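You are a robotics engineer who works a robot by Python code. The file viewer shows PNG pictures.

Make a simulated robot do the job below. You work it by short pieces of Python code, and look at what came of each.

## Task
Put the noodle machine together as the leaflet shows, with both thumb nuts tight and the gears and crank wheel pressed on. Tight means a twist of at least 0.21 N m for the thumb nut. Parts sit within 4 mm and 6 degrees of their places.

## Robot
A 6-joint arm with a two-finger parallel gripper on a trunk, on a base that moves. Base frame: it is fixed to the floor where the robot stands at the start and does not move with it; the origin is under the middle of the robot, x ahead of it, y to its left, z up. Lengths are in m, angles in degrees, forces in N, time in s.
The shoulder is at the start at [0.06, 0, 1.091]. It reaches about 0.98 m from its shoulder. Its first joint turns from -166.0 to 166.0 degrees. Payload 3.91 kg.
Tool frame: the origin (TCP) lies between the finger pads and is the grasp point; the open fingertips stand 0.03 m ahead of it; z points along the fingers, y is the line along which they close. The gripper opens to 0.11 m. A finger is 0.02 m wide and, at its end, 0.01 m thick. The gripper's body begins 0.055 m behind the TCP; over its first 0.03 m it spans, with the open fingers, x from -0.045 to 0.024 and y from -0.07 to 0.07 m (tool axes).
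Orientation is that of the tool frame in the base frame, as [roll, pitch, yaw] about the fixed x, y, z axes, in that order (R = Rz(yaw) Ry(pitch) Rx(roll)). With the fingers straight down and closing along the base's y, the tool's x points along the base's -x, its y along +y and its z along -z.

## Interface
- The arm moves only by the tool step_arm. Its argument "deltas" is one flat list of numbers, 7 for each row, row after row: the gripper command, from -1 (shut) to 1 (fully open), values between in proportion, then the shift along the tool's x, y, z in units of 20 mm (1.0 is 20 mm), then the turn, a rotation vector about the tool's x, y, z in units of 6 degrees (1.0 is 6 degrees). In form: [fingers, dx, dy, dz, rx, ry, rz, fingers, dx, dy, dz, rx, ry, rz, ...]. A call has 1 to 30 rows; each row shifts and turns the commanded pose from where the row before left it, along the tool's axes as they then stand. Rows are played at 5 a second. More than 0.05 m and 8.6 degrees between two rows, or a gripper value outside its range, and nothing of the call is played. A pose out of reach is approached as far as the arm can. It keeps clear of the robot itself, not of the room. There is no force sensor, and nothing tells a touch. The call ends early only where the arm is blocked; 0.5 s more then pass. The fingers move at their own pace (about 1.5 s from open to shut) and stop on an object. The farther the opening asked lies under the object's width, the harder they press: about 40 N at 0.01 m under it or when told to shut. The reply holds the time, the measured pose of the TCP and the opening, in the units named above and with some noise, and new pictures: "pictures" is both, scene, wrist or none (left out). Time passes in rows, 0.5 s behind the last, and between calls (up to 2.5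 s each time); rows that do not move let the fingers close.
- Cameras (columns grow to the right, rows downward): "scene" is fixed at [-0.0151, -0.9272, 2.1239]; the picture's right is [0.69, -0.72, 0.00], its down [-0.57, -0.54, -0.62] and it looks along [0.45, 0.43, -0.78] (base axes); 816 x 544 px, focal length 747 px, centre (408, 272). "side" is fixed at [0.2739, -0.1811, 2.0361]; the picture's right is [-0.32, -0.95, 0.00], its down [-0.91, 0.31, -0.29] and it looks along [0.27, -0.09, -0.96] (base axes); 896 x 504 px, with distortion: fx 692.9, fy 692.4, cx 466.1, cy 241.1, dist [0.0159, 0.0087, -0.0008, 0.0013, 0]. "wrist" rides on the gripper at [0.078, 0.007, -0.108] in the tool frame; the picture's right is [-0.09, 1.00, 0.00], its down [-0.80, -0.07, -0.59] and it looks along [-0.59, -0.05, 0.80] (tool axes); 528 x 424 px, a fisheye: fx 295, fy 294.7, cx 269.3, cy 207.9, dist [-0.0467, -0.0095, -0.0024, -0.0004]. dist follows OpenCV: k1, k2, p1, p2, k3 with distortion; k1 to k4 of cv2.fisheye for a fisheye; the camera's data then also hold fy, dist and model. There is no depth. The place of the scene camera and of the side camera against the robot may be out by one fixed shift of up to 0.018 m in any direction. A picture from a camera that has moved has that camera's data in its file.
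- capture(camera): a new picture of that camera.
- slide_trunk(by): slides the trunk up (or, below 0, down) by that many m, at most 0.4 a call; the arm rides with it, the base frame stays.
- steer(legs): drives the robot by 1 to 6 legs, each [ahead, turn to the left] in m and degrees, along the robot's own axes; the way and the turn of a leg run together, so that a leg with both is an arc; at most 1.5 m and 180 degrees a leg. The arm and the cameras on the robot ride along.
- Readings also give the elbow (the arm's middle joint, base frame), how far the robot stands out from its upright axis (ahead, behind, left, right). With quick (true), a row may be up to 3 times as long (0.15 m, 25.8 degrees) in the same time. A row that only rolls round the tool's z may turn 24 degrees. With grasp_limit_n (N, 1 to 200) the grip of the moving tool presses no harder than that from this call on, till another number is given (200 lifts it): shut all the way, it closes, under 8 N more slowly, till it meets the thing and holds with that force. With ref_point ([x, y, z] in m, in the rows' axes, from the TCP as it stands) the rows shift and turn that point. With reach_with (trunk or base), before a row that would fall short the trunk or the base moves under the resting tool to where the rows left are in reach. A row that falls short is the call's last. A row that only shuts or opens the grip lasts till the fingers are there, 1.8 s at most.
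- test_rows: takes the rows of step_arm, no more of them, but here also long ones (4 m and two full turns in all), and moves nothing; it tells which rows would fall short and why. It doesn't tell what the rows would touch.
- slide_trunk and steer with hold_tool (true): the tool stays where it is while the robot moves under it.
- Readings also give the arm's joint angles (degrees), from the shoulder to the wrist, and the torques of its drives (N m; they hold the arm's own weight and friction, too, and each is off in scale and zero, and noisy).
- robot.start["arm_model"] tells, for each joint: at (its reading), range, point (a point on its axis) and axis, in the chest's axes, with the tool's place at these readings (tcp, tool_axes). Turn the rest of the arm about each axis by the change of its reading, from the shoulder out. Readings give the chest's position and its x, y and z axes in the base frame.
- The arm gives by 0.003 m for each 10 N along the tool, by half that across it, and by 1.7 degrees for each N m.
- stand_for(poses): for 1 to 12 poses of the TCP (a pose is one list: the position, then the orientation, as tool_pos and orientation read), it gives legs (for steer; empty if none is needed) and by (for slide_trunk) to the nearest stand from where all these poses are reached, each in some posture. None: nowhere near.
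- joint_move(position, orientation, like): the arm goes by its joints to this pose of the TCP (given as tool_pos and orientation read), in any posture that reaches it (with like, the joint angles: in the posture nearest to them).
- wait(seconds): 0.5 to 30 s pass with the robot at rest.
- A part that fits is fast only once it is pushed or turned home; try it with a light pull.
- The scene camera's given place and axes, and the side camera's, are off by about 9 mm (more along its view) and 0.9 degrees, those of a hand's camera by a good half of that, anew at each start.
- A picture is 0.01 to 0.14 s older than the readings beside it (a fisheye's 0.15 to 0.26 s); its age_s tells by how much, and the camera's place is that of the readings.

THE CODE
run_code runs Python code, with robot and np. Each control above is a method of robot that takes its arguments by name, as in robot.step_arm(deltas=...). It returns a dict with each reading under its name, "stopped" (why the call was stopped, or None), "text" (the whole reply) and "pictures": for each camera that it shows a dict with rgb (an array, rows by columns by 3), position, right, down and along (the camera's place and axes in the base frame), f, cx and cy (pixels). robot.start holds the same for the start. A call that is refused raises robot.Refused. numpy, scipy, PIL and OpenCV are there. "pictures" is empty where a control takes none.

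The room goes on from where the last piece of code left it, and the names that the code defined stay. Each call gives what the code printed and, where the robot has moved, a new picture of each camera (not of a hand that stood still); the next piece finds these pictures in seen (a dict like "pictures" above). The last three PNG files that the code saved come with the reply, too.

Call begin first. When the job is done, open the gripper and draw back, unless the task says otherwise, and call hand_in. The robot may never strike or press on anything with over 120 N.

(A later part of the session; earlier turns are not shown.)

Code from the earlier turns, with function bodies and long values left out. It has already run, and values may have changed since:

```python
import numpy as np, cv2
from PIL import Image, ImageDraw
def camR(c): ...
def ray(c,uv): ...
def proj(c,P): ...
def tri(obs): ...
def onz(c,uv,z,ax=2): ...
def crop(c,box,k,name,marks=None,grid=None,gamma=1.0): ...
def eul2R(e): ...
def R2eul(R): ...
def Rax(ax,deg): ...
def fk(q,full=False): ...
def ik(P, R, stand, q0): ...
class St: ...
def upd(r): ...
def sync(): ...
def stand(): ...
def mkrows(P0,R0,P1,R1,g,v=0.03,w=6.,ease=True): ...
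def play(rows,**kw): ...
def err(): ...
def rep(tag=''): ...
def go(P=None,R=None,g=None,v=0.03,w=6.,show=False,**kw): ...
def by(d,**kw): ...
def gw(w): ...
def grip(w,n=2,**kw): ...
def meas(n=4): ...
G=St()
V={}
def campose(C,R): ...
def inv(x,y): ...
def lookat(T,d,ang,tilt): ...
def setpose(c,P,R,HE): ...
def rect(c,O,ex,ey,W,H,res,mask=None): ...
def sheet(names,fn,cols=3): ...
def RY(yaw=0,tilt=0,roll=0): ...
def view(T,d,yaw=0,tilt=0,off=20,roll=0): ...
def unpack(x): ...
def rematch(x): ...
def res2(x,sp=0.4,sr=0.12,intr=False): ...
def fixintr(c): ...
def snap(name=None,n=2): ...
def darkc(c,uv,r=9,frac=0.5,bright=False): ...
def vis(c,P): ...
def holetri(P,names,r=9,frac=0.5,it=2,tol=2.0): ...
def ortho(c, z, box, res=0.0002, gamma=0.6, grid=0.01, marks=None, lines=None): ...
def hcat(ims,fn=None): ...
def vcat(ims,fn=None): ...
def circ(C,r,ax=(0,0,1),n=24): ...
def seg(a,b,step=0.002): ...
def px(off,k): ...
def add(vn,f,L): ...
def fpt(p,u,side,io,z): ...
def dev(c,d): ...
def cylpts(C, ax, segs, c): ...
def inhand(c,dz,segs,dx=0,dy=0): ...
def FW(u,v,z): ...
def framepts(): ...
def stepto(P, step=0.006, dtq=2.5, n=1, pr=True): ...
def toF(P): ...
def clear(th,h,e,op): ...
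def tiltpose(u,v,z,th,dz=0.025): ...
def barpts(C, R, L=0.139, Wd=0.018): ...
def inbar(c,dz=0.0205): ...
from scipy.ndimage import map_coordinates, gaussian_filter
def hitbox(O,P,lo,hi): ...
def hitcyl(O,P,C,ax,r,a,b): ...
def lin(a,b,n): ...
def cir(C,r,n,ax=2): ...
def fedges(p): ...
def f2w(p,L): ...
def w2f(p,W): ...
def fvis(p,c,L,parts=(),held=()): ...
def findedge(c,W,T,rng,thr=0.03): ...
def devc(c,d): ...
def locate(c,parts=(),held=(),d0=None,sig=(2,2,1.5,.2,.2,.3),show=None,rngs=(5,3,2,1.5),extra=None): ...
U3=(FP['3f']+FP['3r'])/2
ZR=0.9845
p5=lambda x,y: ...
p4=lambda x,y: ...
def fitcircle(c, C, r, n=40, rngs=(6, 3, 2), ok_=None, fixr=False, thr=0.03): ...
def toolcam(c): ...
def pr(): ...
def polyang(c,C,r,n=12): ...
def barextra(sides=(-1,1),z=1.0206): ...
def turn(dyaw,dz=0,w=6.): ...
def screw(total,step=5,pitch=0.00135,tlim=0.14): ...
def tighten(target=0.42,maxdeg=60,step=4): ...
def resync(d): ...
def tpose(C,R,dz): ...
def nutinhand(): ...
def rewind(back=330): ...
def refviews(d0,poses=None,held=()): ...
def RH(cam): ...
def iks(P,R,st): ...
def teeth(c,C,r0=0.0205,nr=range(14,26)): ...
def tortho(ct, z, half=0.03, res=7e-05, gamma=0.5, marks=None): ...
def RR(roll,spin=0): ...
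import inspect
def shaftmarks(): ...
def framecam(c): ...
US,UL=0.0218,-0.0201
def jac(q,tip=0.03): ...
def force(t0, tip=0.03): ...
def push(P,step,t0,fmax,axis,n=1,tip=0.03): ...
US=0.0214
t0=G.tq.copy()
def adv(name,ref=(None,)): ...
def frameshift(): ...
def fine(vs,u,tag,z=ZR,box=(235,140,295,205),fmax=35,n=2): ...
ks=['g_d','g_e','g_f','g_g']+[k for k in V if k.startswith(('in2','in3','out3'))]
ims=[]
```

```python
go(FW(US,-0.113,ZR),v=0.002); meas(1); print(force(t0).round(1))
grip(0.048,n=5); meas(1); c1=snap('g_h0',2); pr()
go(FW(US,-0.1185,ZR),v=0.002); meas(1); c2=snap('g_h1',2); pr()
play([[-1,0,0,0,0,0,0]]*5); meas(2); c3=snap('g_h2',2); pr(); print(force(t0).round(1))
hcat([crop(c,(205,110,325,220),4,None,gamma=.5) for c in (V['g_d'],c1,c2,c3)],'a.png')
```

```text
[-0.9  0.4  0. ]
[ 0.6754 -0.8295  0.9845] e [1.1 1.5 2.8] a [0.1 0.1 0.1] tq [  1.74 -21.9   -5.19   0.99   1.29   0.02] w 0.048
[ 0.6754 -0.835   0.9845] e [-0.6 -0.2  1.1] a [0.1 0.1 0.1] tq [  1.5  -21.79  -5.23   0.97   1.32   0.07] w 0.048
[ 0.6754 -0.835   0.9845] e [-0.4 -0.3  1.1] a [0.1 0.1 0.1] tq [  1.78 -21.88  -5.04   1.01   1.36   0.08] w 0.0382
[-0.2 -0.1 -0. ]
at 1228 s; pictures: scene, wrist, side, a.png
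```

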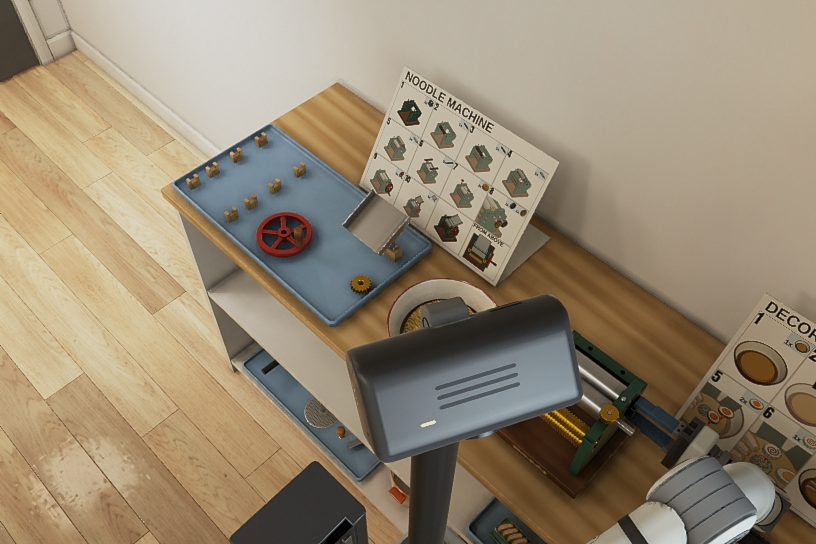

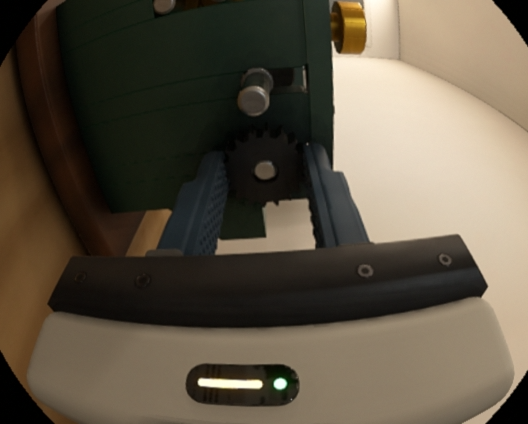

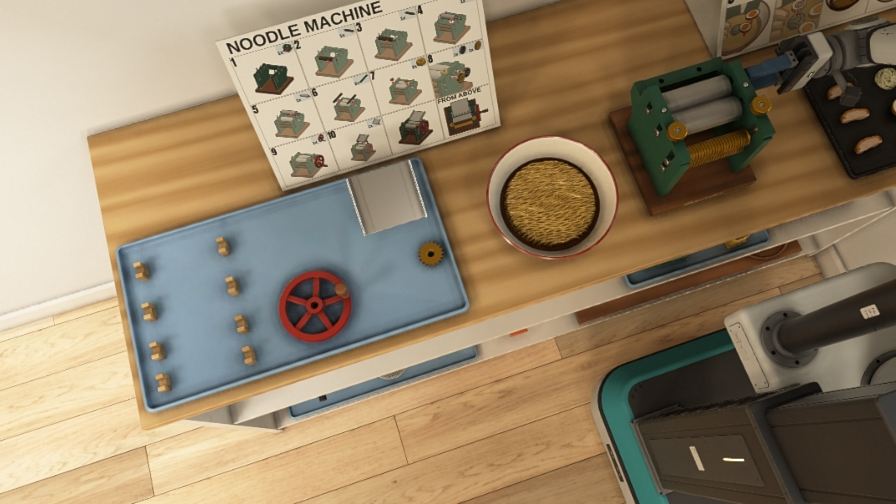

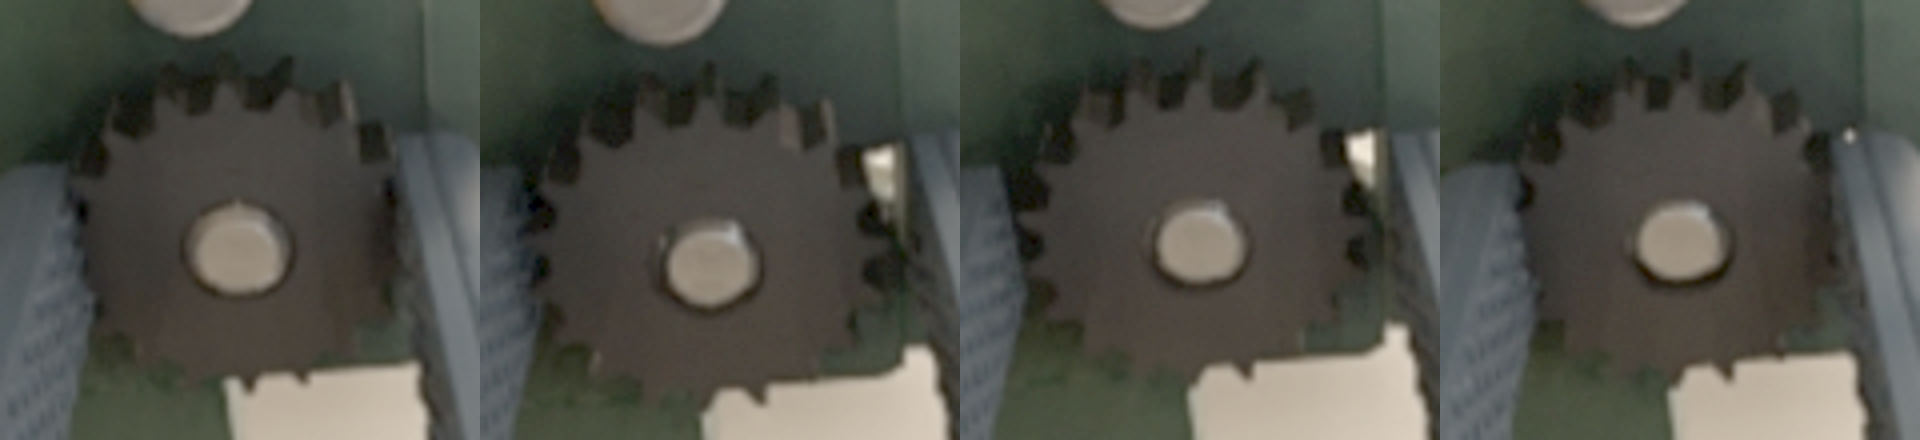

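```python
go(FW(US,-0.145,ZR),v=0.003); meas(2); t0=G.tq.copy(); c=snap('g_i',3); pr()
print(fitcircle(toolcam(c),[0,0,0.023],0.007,rngs=(3,2,1.5),thr=0.01), fitcircle(framecam(c),[UL,ZR,0.115],0.006,rngs=(3,2,1.5)))
push(FW(US,-0.122,ZR),0.003,t0,6,[0,1,0])
ims=fine(np.arange(-0.121,-0.1119,0.001),US,'in4',fmax=12)
vcat([hcat(ims[:5]),hcat(ims[5:])],'a.png')
```

```text
[ 0.6749 -0.8615  0.9845] e [-0.3  0.6  1. ] a [0.1 0.1 0.1] tq [  1.5  -22.32  -5.35   1.04   1.35   0.07] w 0.0382
(array([0.0002, 0.0005, 0.023 ]), np.float64(0.006477224777479905), 40, 0.11) (array([-0.0206,  0.9844,  0.115 ]), np.float64(0.006081926717790057), 39, 0.06)
[ 0.0214 -0.1421  0.9845] e [1.  1.2 1.2] a [0.1 0.1 0.1] F [-0.  -0.1 -0.2] dtq [ 0.04  0.62 -0.23 -0.01 -0.01 -0.01] w 0.0382
[ 0.0214 -0.1393  0.9845] e [-0.1  0.7 -0.2] a [0.1 0.1 0.1] F [-0.2 -0.3  0. ] dtq [ 0.16  0.43 -0.18 -0.03  0.05  0.  ] w 0.0382
[ 0.0214 -0.1364  0.9845] e [-0.3  0.8 -0.3] a [0.1 0.1 0.1] F [-0.1  0.  -0.3] dtq [-0.02  0.34 -0.06 -0.05 -0.03 -0.02] w 0.0382
[ 0.0214 -0.1335  0.9845] e [-0.6  0.2 -0.8] a [0.1 0.1 0.1] F [-0.1 -0.3 -0.2] dtq [ 0.23  0.56  0.16  0.   -0.02  0.02] w 0.0382
[ 0.0214 -0.1306  0.9845] e [0.6 1.1 0.9] a [0.1 0.1 0.1] F [-0.1 -0.2  0. ] dtq [ 0.12  0.23  0.16  0.01  0.03 -0.05] w 0.0382
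[ 0.0214 -0.1278  0.9845] e [ 0.7  0.1 -0.6] a [0.1 0.1 0.1] F [-0.1 -0.2 -0.1] dtq [ 0.11  0.18 -0.03 -0.03  0.   -0.02] w 0.0382
[ 0.0214 -0.1249  0.9845] e [-0.4  0.7 -0.7] a [0.1 0.1 0.1] F [-0.1 -0.2 -0.3] dtq [ 0.14  0.5   0.03 -0.04 -0.02  0.  ] w 0.0382
[ 0.0214 -0.122   0.9845] e [0.1 0.2 1. ] a [0.1 0.1 0.1] F [-0.3 -0.3 -0.2] dtq [ 0.16  0.36  0.03 -0.07  0.   -0.01] w 0.0382
cmd -0.1210 act [  21.5 -121.8  985.5] F [-0.1  0.2 -0.1] J7 -0.04 w 0.0382
cmd -0.1200 act [  21.9 -120.7  984.6] F [-0.3 -0.1 -0.3] J7 -0.03 w 0.0382
cmd -0.1190 act [  22.4 -118.4  984.2] F [ 0.2  0.1 -0.3] J7 -0.02 w 0.0382
cmd -0.1180 act [  21.  -117.9  985.7] F [-0.2 -0.3 -0.3] J7 -0.01 w 0.0382
cmd -0.1170 act [  21.1 -116.6  986. ] F [-0.2  0.3 -0.8] J7 -0.01 w 0.0382
cmd -0.1160 act [  21.2 -116.6  986. ] F [-0.1  0.5 -1.1] J7 0.00 w 0.0382
cmd -0.1150 act [  21.2 -116.6  986. ] F [ 0.2  2.9 -1.1] J7 0.04 w 0.0382
cmd -0.1140 act [  21.2 -116.5  986.1] F [0.8 6.2 1.9] J7 0.02 w 0.0382
cmd -0.1130 act [  21.1 -116.5  986. ] F [ 0.5  9.1 -0.4] J7 0.04 w 0.0382
cmd -0.1120 act [  21.2 -116.5  986.1] F [ 0.5  9.  -0.8] J7 0.01 w 0.0382
at 1256 s; pictures: scene, wrist, side, a.png
```

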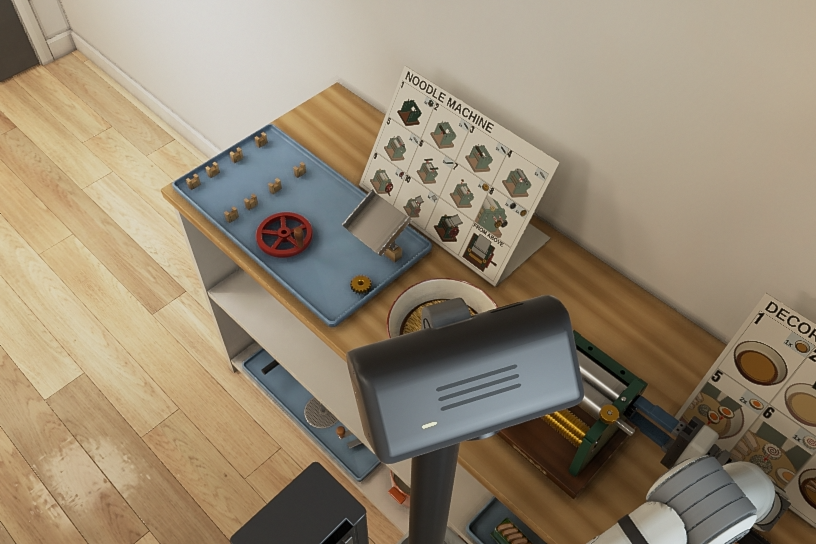

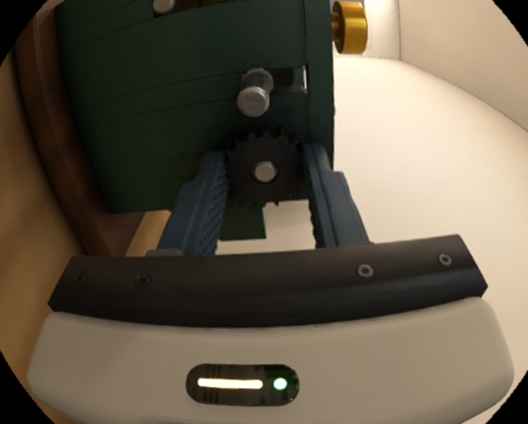

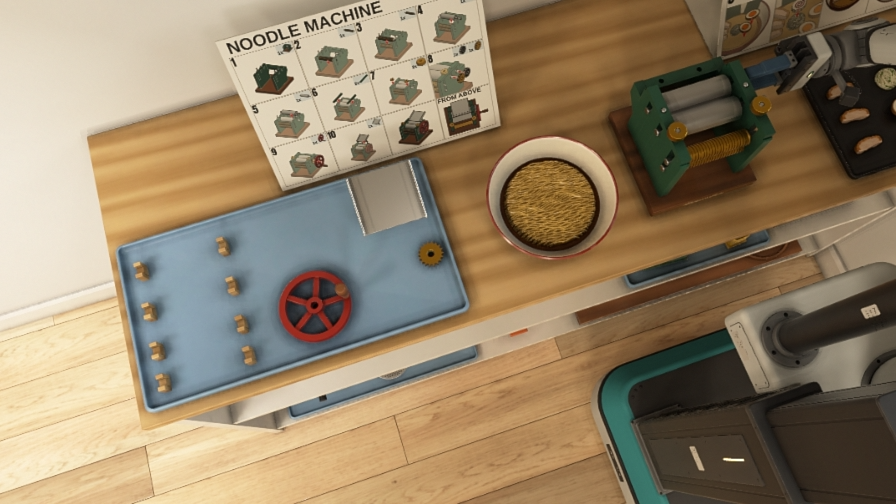

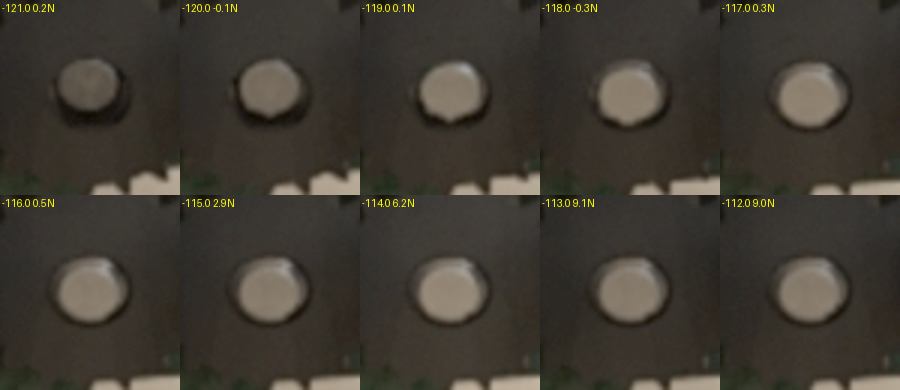

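```python
ims=fine([-0.109,-0.106,-0.110,-0.114,-0.116],US,'in5',fmax=30)
for v in [-0.117,-0.118,-0.119,-0.120]:
    ims+=fine([v],US,'out5',fmax=30)
    if force(t0)[1]<-3.2: break
vcat([hcat(ims[:5]),hcat(ims[5:])],'a.png')
```

```text
cmd -0.1090 act [  21.1 -116.5  986.1] F [ 1.6 18.4  2.6] J7 -0.03 w 0.0382
cmd -0.1060 act [  21.1 -116.5  986.1] F [ 2.5 24.2  2.7] J7 -0.05 w 0.0382
cmd -0.1100 act [  21.1 -116.4  986.1] F [ 1.5 15.3  2.6] J7 -0.05 w 0.0382
cmd -0.1140 act [  21.2 -116.4  986.2] F [0.5 6.4 1.5] J7 0.03 w 0.0382
cmd -0.1160 act [  21.3 -116.4  986.2] F [0.3 3.4 1.8] J7 0.02 w 0.0382
cmd -0.1170 act [  21.3 -116.4  986.2] F [1.1 0.1 3.9] J7 -0.01 w 0.0382
cmd -0.1180 act [  21.4 -116.5  986.2] F [ 0.9 -3.3  3.6] J7 -0.03 w 0.0382
at 1266 s; pictures: scene, wrist, side, a.png
```

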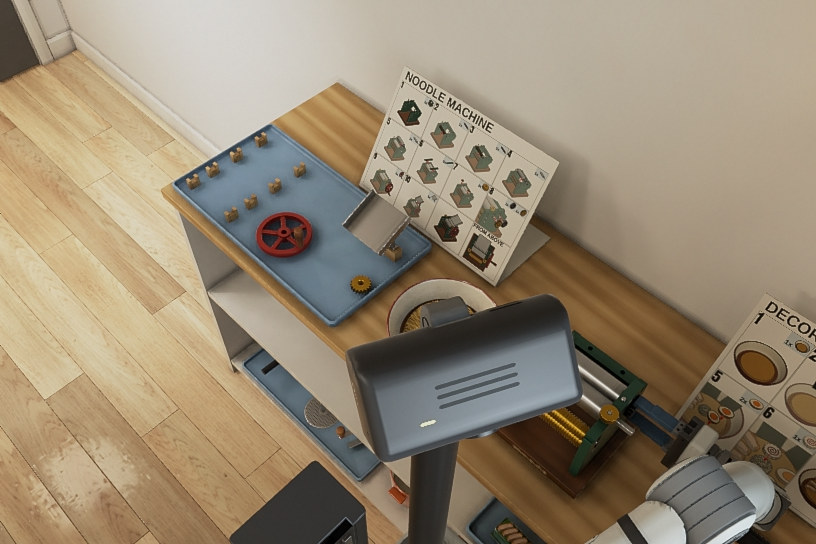

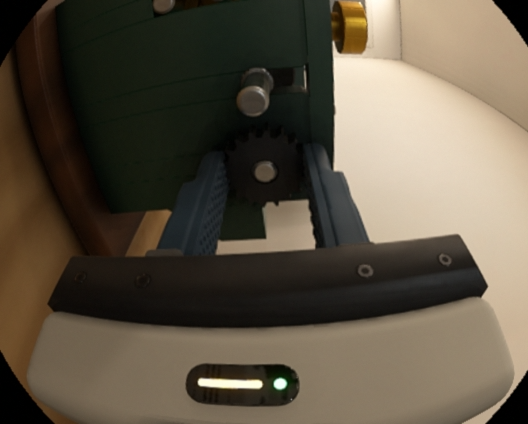

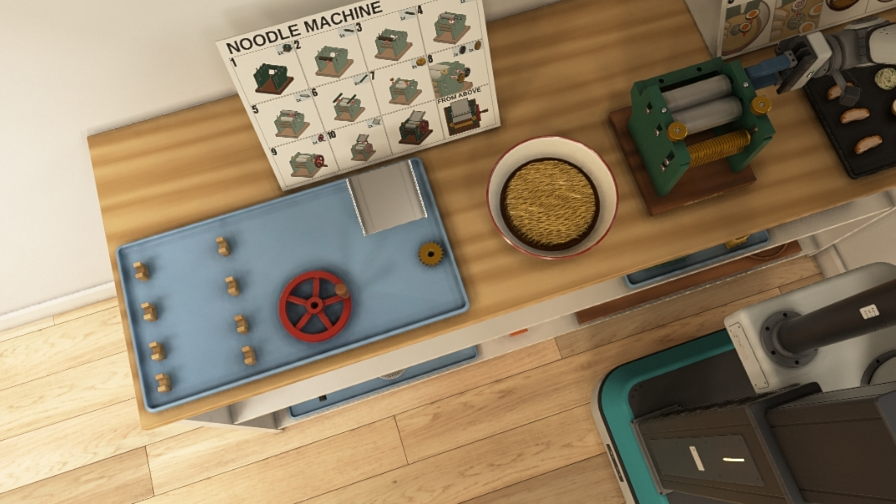

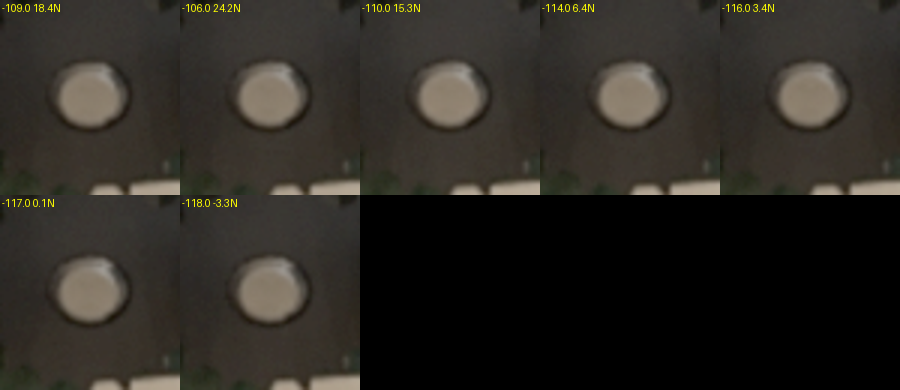

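```python
ims=[]
for dz in [-0.0004,-0.0008,-0.0012,-0.0016,-0.0008]:
    ims+=fine([-0.118],US-0.0002,'lat%d'%(dz*1e4),z=ZR+dz,fmax=30)
hcat(ims,'a.png')
```

```text
cmd -0.1180 act [  21.4 -116.6  986.2] F [ 0.9 -2.9  3.4] J7 -0.02 w 0.0382
cmd -0.1180 act [  21.3 -116.6  986.2] F [-2.7 -2.1 -0.8] J7 0.02 w 0.0382
cmd -0.1180 act [  21.2 -116.6  986.1] F [-2.6 -1.8 -0.5] J7 -0.05 w 0.0382
cmd -0.1180 act [  21.2 -116.6  986. ] F [-1.5 -3.8 -6.1] J7 0.05 w 0.0382
cmd -0.1180 act [  21.2 -116.6  986. ] F [-1.  -3.7 -1.9] J7 0.01 w 0.0382
at 1273 s; pictures: scene, wrist, side, a.png
```

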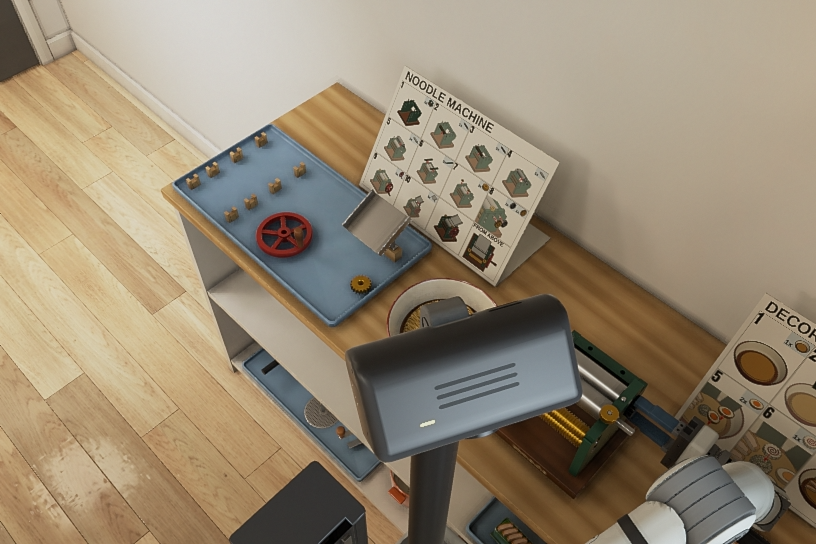

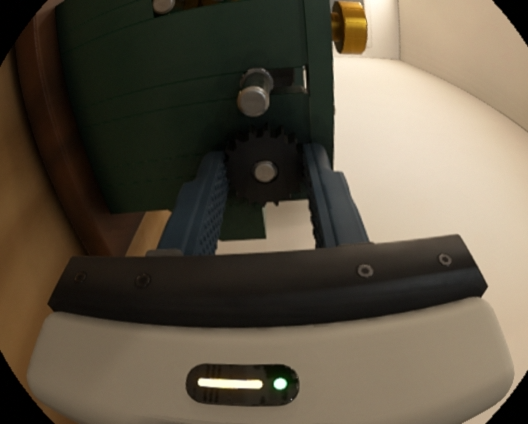

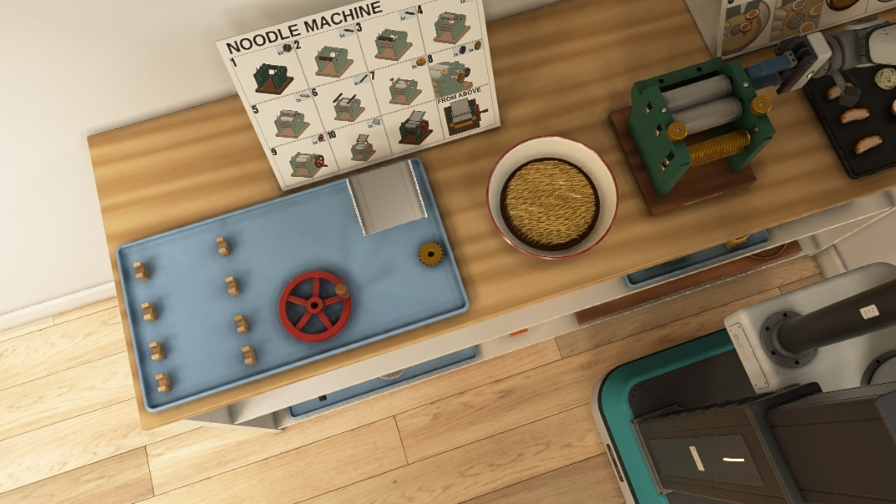

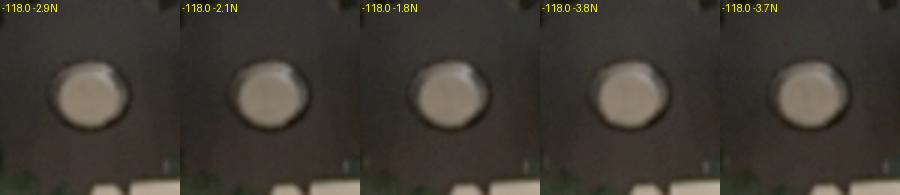

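```python
fine([-0.1162],US,'neu',z=ZR-0.0005)
grip(0.052,n=6); meas(1); pr()
go(FW(US,-0.16,ZR),v=0.006); meas(1); pr()
c=snap('gK_done',3)
go(FW(U3+0.01,-0.16,ZR),v=0.006); meas(1); c2=snap('gK_done2',3)
hcat([crop(x,(190,30,350,200),5,None,gamma=.55) for x in (c,c2)],'a.png')
for x in (c,c2):
    print(fitcircle(framecam(x),[UL,ZR,0.115],0.006,rngs=(3,2,1.5)),fitcircle(framecam(x),[US,ZR,0.095],0.006,rngs=(3,2,1.5)))
```

```text
cmd -0.1162 act [  21.2 -116.6  986. ] F [-0.1  2.8 -1.5] J7 0.00 w 0.0382
[ 0.6754 -0.8327  0.984 ] e [0.  0.1 0.6] a [0.  0.2 0. ] tq [  1.66 -22.18  -5.12   1.01   1.35   0.04] w 0.0522
[ 0.6747 -0.8765  0.9845] e [ 0.7 -1.1  1. ] a [0.  0.2 0. ] tq [  1.62 -22.5   -5.24   1.02   1.3    0.02] w 0.0522
(array([-0.0205,  0.9837,  0.115 ]), np.float64(0.006083664721020627), 40, 0.04) (array([0.0214, 0.9839, 0.095 ]), np.float64(0.005837431745152052), 40, 0.14)
(array([-0.0208,  0.9839,  0.115 ]), np.float64(0.0060818656570436995), 38, 0.08) (array([0.021 , 0.9841, 0.095 ]), np.float64(0.0057454363959232235), 40, 0.1)
at 1281 s; pictures: scene, wrist, side, a.png
```

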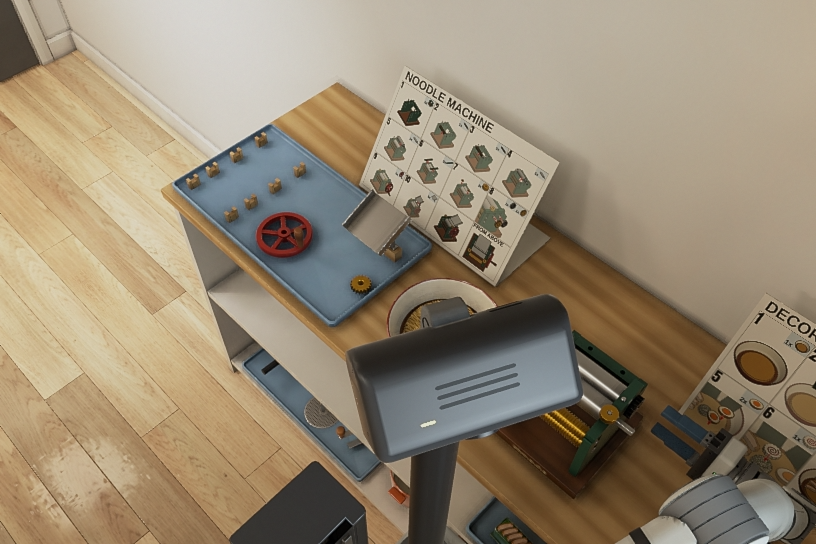

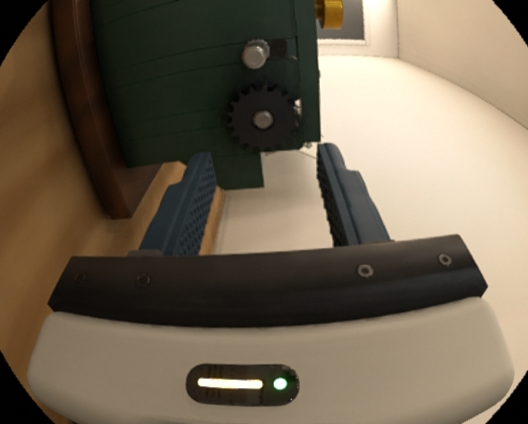

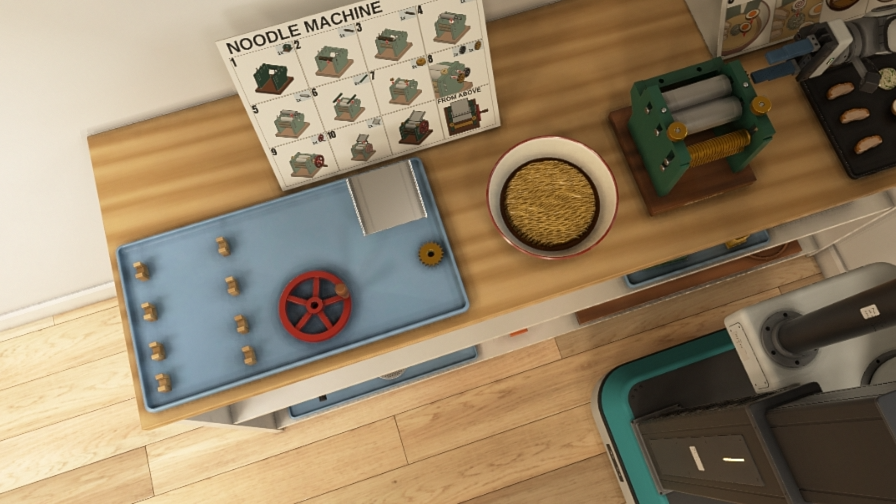

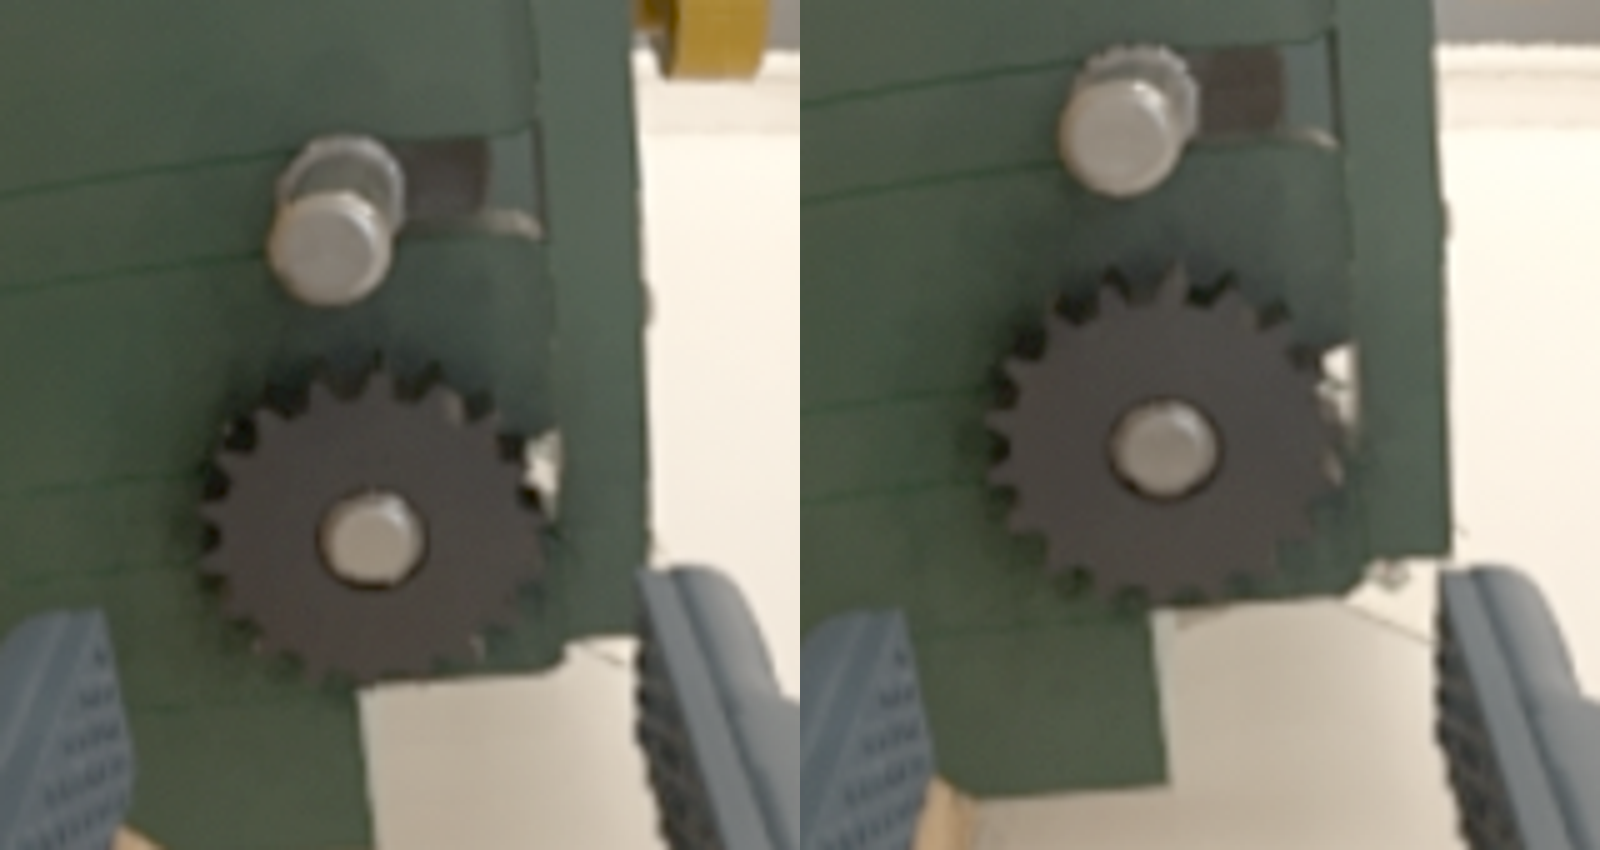

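```python
go(FW(U3,-0.16,1.03),RR(80),v=0.015,w=5)
go(FW(0.01,-0.155,1.09),RR(45),w=5)
go(FW(0,-0.15,1.13),RR(0),w=5)
go([0.60,-0.80,1.13],RR(0)); rep()
r=upd(robot.steer(legs=[[-0.52,0]])); meas(2); sync(); print(stand()); rep()
```

```text
cmd [ 0.6  -0.8   1.13] err mm [1.2 0.7 0.9] deg [-0.    0.   -0.39] w 0.0522 q [-96.  16.   0. 100.   0.  64.   7.] tq [  2.14 -13.32  -0.57  -9.1    0.24   0.3   -0.03]
(0.1067, -0.2615, -90.4, 1.0903)
 cmd [ 0.6044 -0.2751  1.1308] err mm [0. 0. 0.] deg [0. 0. 0.] w 0.0522 q [-96.  16.   0. 100.   0.  64.   7.] tq [  1.53 -13.72  -0.63  -8.44   0.12   0.17   0.03]
at 1295 s; pictures: scene, wrist, side
```

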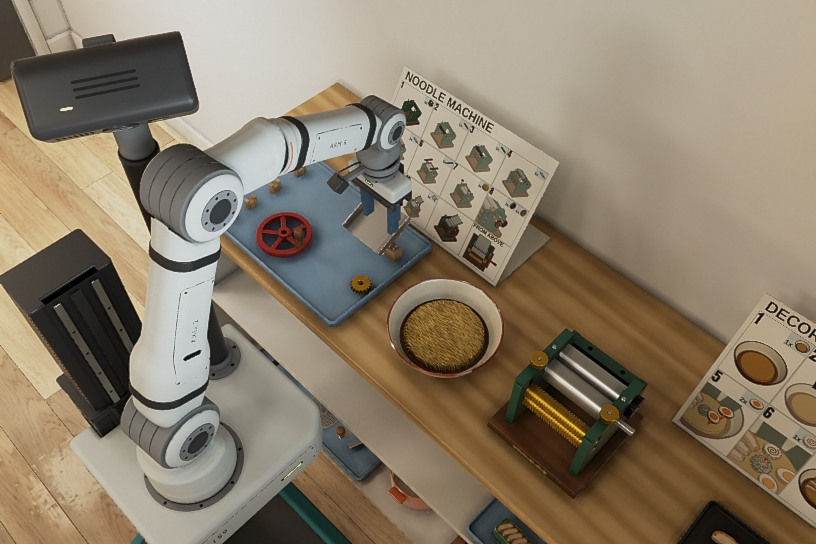

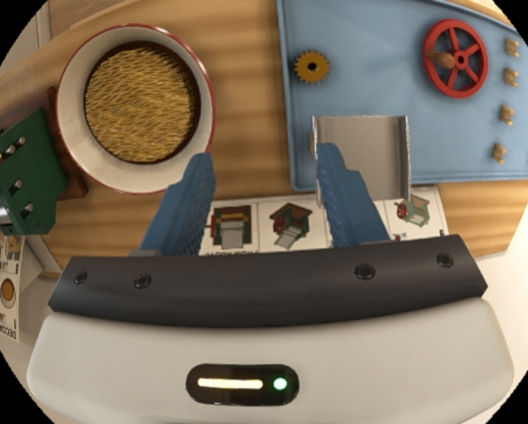

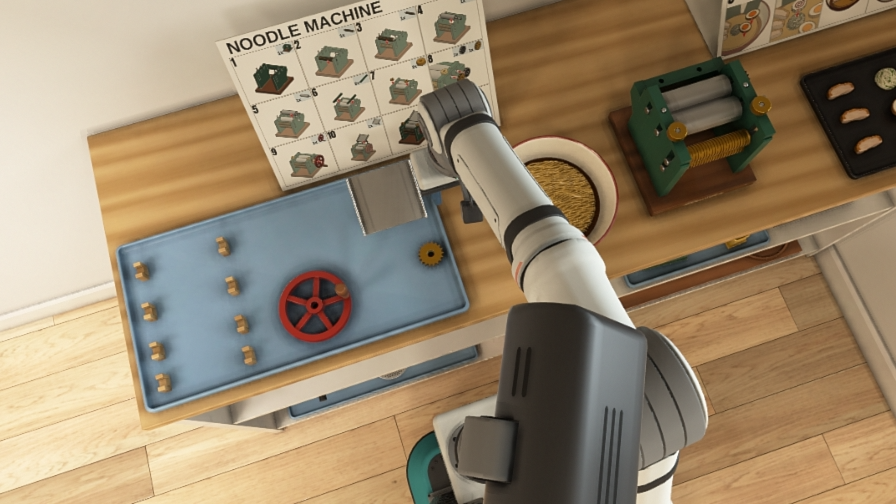

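```python
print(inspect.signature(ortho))
nm=[]
for i,(P,R) in enumerate([([0.60,-0.219,1.03],RY(0)),([0.63,-0.219,1.03],RY(0)),([0.58,-0.25,1.00],RY(0)),([0.597,-0.219,0.98],RY(0))]):
    go(P,R); meas(2); c=snap('gb%d'%i,3); nm.append('gb%d'%i); pr()
for n in nm:
    print(n,fitcircle(V[n],[0.597,-0.219,0.8693],0.007,rngs=(6,3,2)))
hcat([ortho(V[n],0.8693,(0.565,0.635),(-0.27,-0.185),0.00015,gamma=.7,grid=0.01) if False else crop(V[n],(130,0,430,240),2,None,gamma=.7) for n in nm[:3]],'a.png')
```

```text
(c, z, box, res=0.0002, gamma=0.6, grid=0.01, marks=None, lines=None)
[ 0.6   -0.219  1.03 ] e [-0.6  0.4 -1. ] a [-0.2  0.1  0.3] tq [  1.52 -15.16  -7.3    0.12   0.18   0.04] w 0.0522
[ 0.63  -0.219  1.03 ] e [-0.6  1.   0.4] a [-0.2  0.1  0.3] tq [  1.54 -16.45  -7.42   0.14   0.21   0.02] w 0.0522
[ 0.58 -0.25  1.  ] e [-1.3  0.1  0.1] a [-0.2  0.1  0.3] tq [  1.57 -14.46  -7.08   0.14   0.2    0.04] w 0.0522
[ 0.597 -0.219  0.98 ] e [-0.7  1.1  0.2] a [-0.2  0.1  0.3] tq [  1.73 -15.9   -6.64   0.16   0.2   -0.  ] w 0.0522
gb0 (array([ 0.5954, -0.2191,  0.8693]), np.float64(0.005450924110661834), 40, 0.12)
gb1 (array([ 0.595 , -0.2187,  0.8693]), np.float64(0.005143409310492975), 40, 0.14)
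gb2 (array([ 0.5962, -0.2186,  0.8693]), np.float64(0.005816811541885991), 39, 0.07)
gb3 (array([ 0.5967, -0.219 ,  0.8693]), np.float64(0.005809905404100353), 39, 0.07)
at 1304 s; pictures: scene, wrist, side, a.png
```

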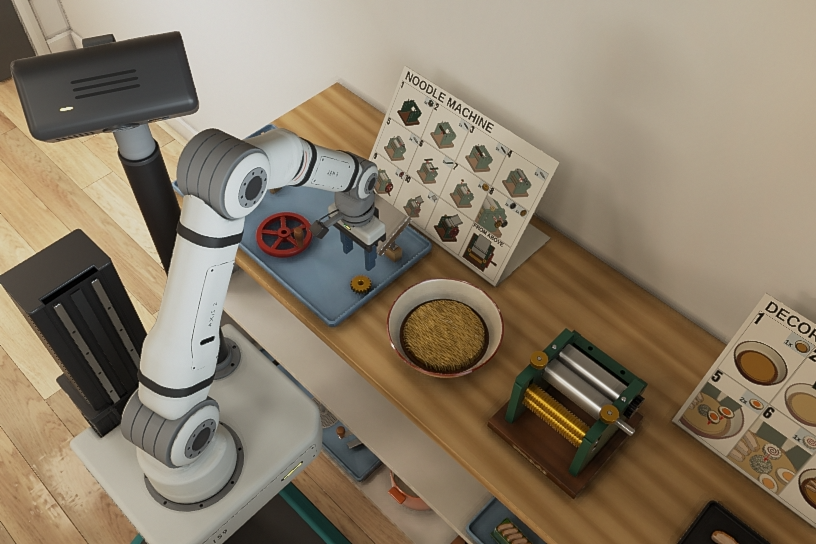

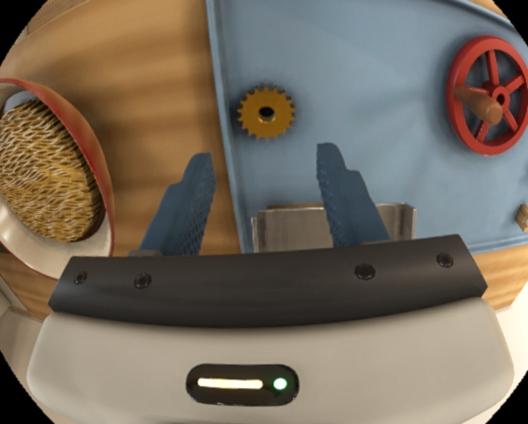

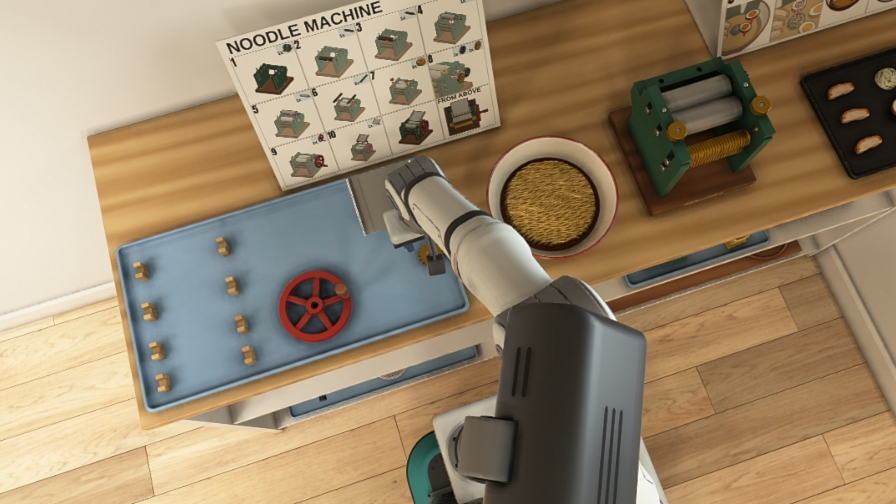

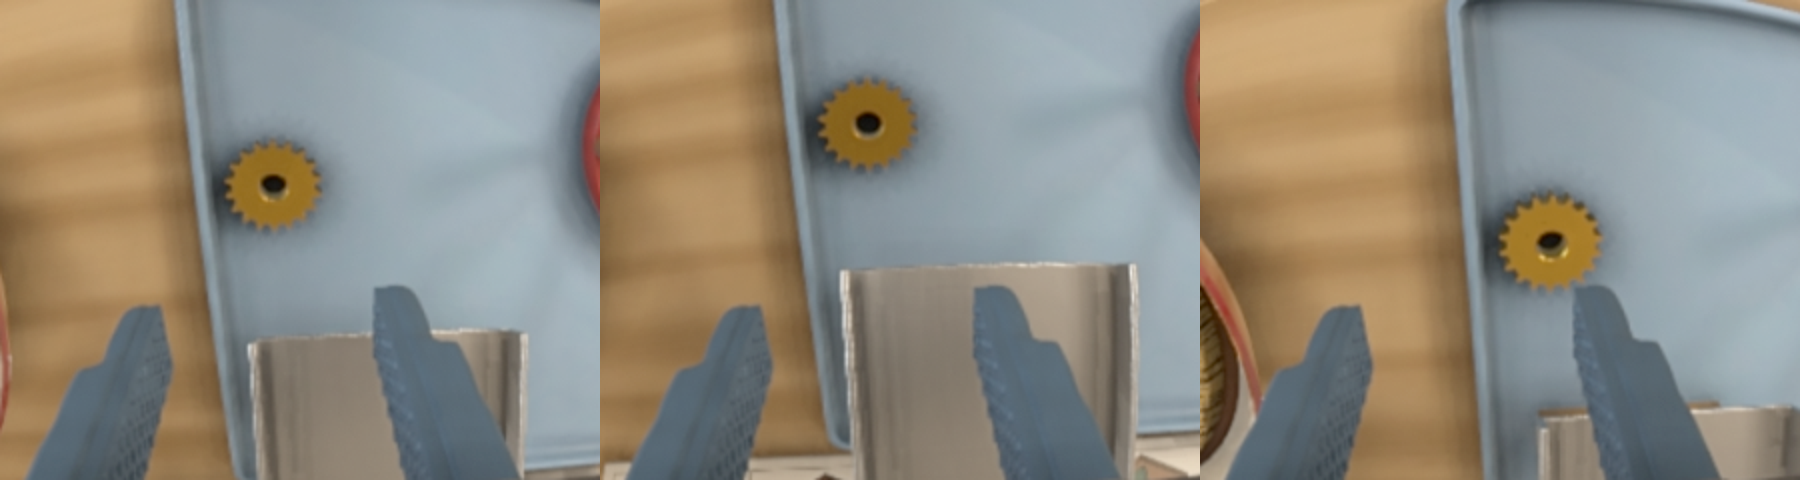

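```python
def gearfit(c,C,z,mask,N=18):
    res=0.0002; h=0.03; xs=np.arange(-h,h,res); X,Y=np.meshgrid(xs,xs,indexing='ij')
    P=np.c_[X.ravel()+C[0],Y.ravel()+C[1],np.full(X.size,z)]; uv=proj(c,P)
    im=np.stack([map_coordinates(c['rgb'][...,k].astype(float),[uv[:,1],uv[:,0]],order=1) for k in range(3)],-1)
    m=mask(im).reshape(X.shape).astype(np.uint8); from scipy.ndimage import binary_fill_holes
    m=binary_fill_holes(m); cx,cy=X[m].mean(),Y[m].mean(); r=np.hypot(X-cx,Y-cy); th=np.arctan2(Y-cy,X-cx); band=(r>0.019)&(r<0.024)
    amp={n:(m[band]*np.exp(1j*n*th[band])).mean() for n in range(14,24)}; n=max(amp,key=lambda k:abs(amp[k]))
    return np.round([cx+C[0],cy+C[1]],4),round(float(np.sqrt(m.sum()/np.pi)*res),4),n,round(float(np.degrees(np.angle(amp[n]))/n),1)
for n in nm: print(n,gearfit(V[n],(0.597,-0.219),0.8693,lambda im:im[:,0]-im[:,2]>40))
P,res=tri([(V['gb0'],px((130,0),2)(254,345)),(V['gb1'],px((130,0),2)(845-600,271)),(V['gb2'],px((130,0),2)(1545-1200,421))]); print('chute R front',P,res)
P,res=tri([(V['gb0'],px((130,0),2)(524,333)),(V['gb1'],px((130,0),2)(1133-600,265))]); print('chute L front',P,res)
a=ortho(V['gb2'],0.8693,(0.565,0.635,-0.275,-0.185),0.00012); b=ortho(V['gb1'],0.8693,(0.565,0.635,-0.275,-0.185),0.00012)
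hcat([a,b],'a.png')
cf=framecam(V['gK_done2'])
im=rect(cf,[US+0.03,ZR-0.03,0.0935],[0,1,0],[-1,0,0],0.06,0.09,0.0001); im=Image.fromarray((255*(im/255.)**.5).astype(np.uint8)); d=ImageDraw.Draw(im)
for m in circ([0.021,0.984,0],0.0225,n=18*2): 
    pass
for k in range(18):
    a_=np.radians(180+20*k); m=(0.021+0.0225*np.cos(a_),0.984+0.0225*np.sin(a_)); X,Y=(m[1]-ZR+0.03)/0.0001,(US+0.03-m[0])/0.0001; d.ellipse([X-2,Y-2,X+2,Y+2],fill=(255,0,255))
im.save('b.png')
```

```text
gb0 (array([ 0.5957, -0.2191]), 0.0205, 18, -3.7)
gb1 (array([ 0.5957, -0.219 ]), 0.02, 18, -3.8)
gb2 (array([ 0.5958, -0.2187]), 0.0209, 18, -3.6)
gb3 (array([ 0.5965, -0.219 ]), 0.0207, 18, -3.6)
chute R front [ 0.6404 -0.2296  0.9346] [array([ 0.5, -1.6]), array([0.7, 0.1]), array([-1.2,  1.6])]
chute L front [ 0.641  -0.1213  0.9383] [array([0.2, 0. ]), array([-0.2, -0. ])]
at 1304 s; pictures: a.png, b.png
```

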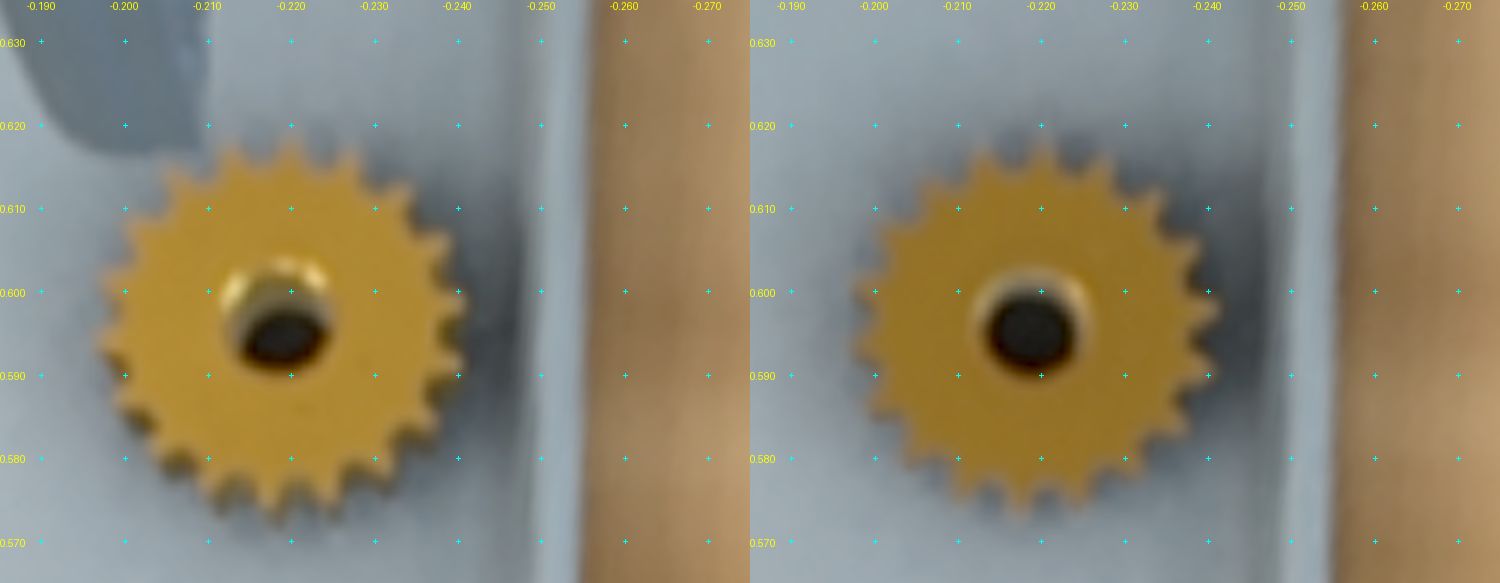

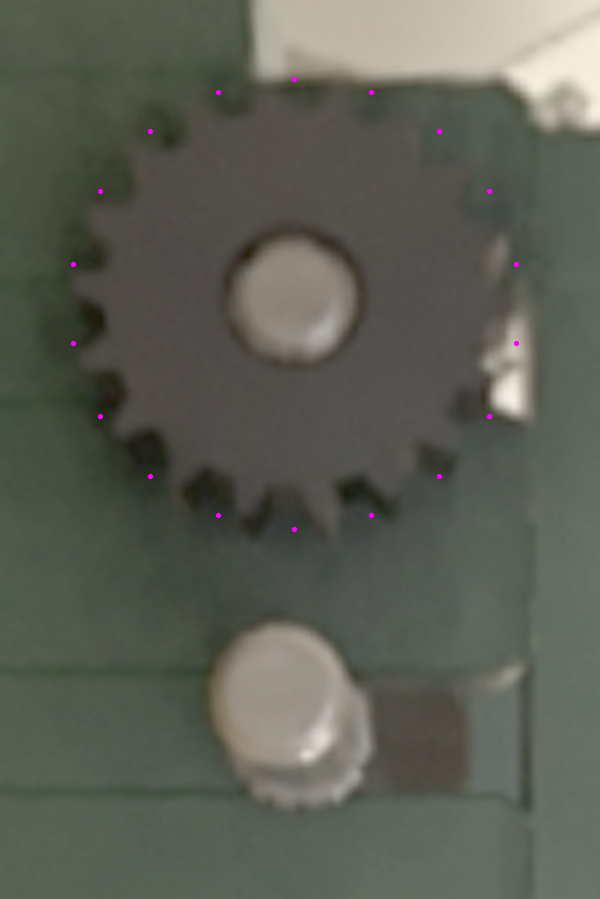

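```python
Rt=RY(-10,20); print(Rt.round(2))
if Rt[0,2]<0: Rt=RY(-10,-20); print(Rt.round(2))
GB=np.array([0.596,-0.219]); d=np.array([-np.cos(np.radians(10)),np.sin(np.radians(10))])
tip=np.r_[GB-d*0.037,0.865]; Pg=tip-Rt[:,2]*0.03
grip(0.010,n=5)
go(Pg-Rt[:,2]*0.08,Rt); meas(1); pr()
go(Pg-Rt[:,2]*0.02,v=0.01); meas(2); pr(); c=snap('gbd0',2); t0=G.tq.copy()
crop(c,(130,60,430,270),3,'a.png',gamma=.7)
```

```text
[[-0.93  0.17  0.34]
 [ 0.16  0.98 -0.06]
 [-0.34  0.   -0.94]]
[ 0.5954 -0.2189  0.9684] e [-1.1 -0.4 -0.1] a [ 0.1 -0.   0.2] tq [  1.57 -14.05  -5.98   0.06  -0.06  -0.03] w 0.01
[ 0.6156 -0.2225  0.912 ] e [-0.6 -0.9 -0.1] a [ 0.1 -0.   0.3] tq [  1.77 -15.98  -5.05   0.03  -0.06  -0.  ] w 0.01
at 1311 s; pictures: scene, wrist, side, a.png
```

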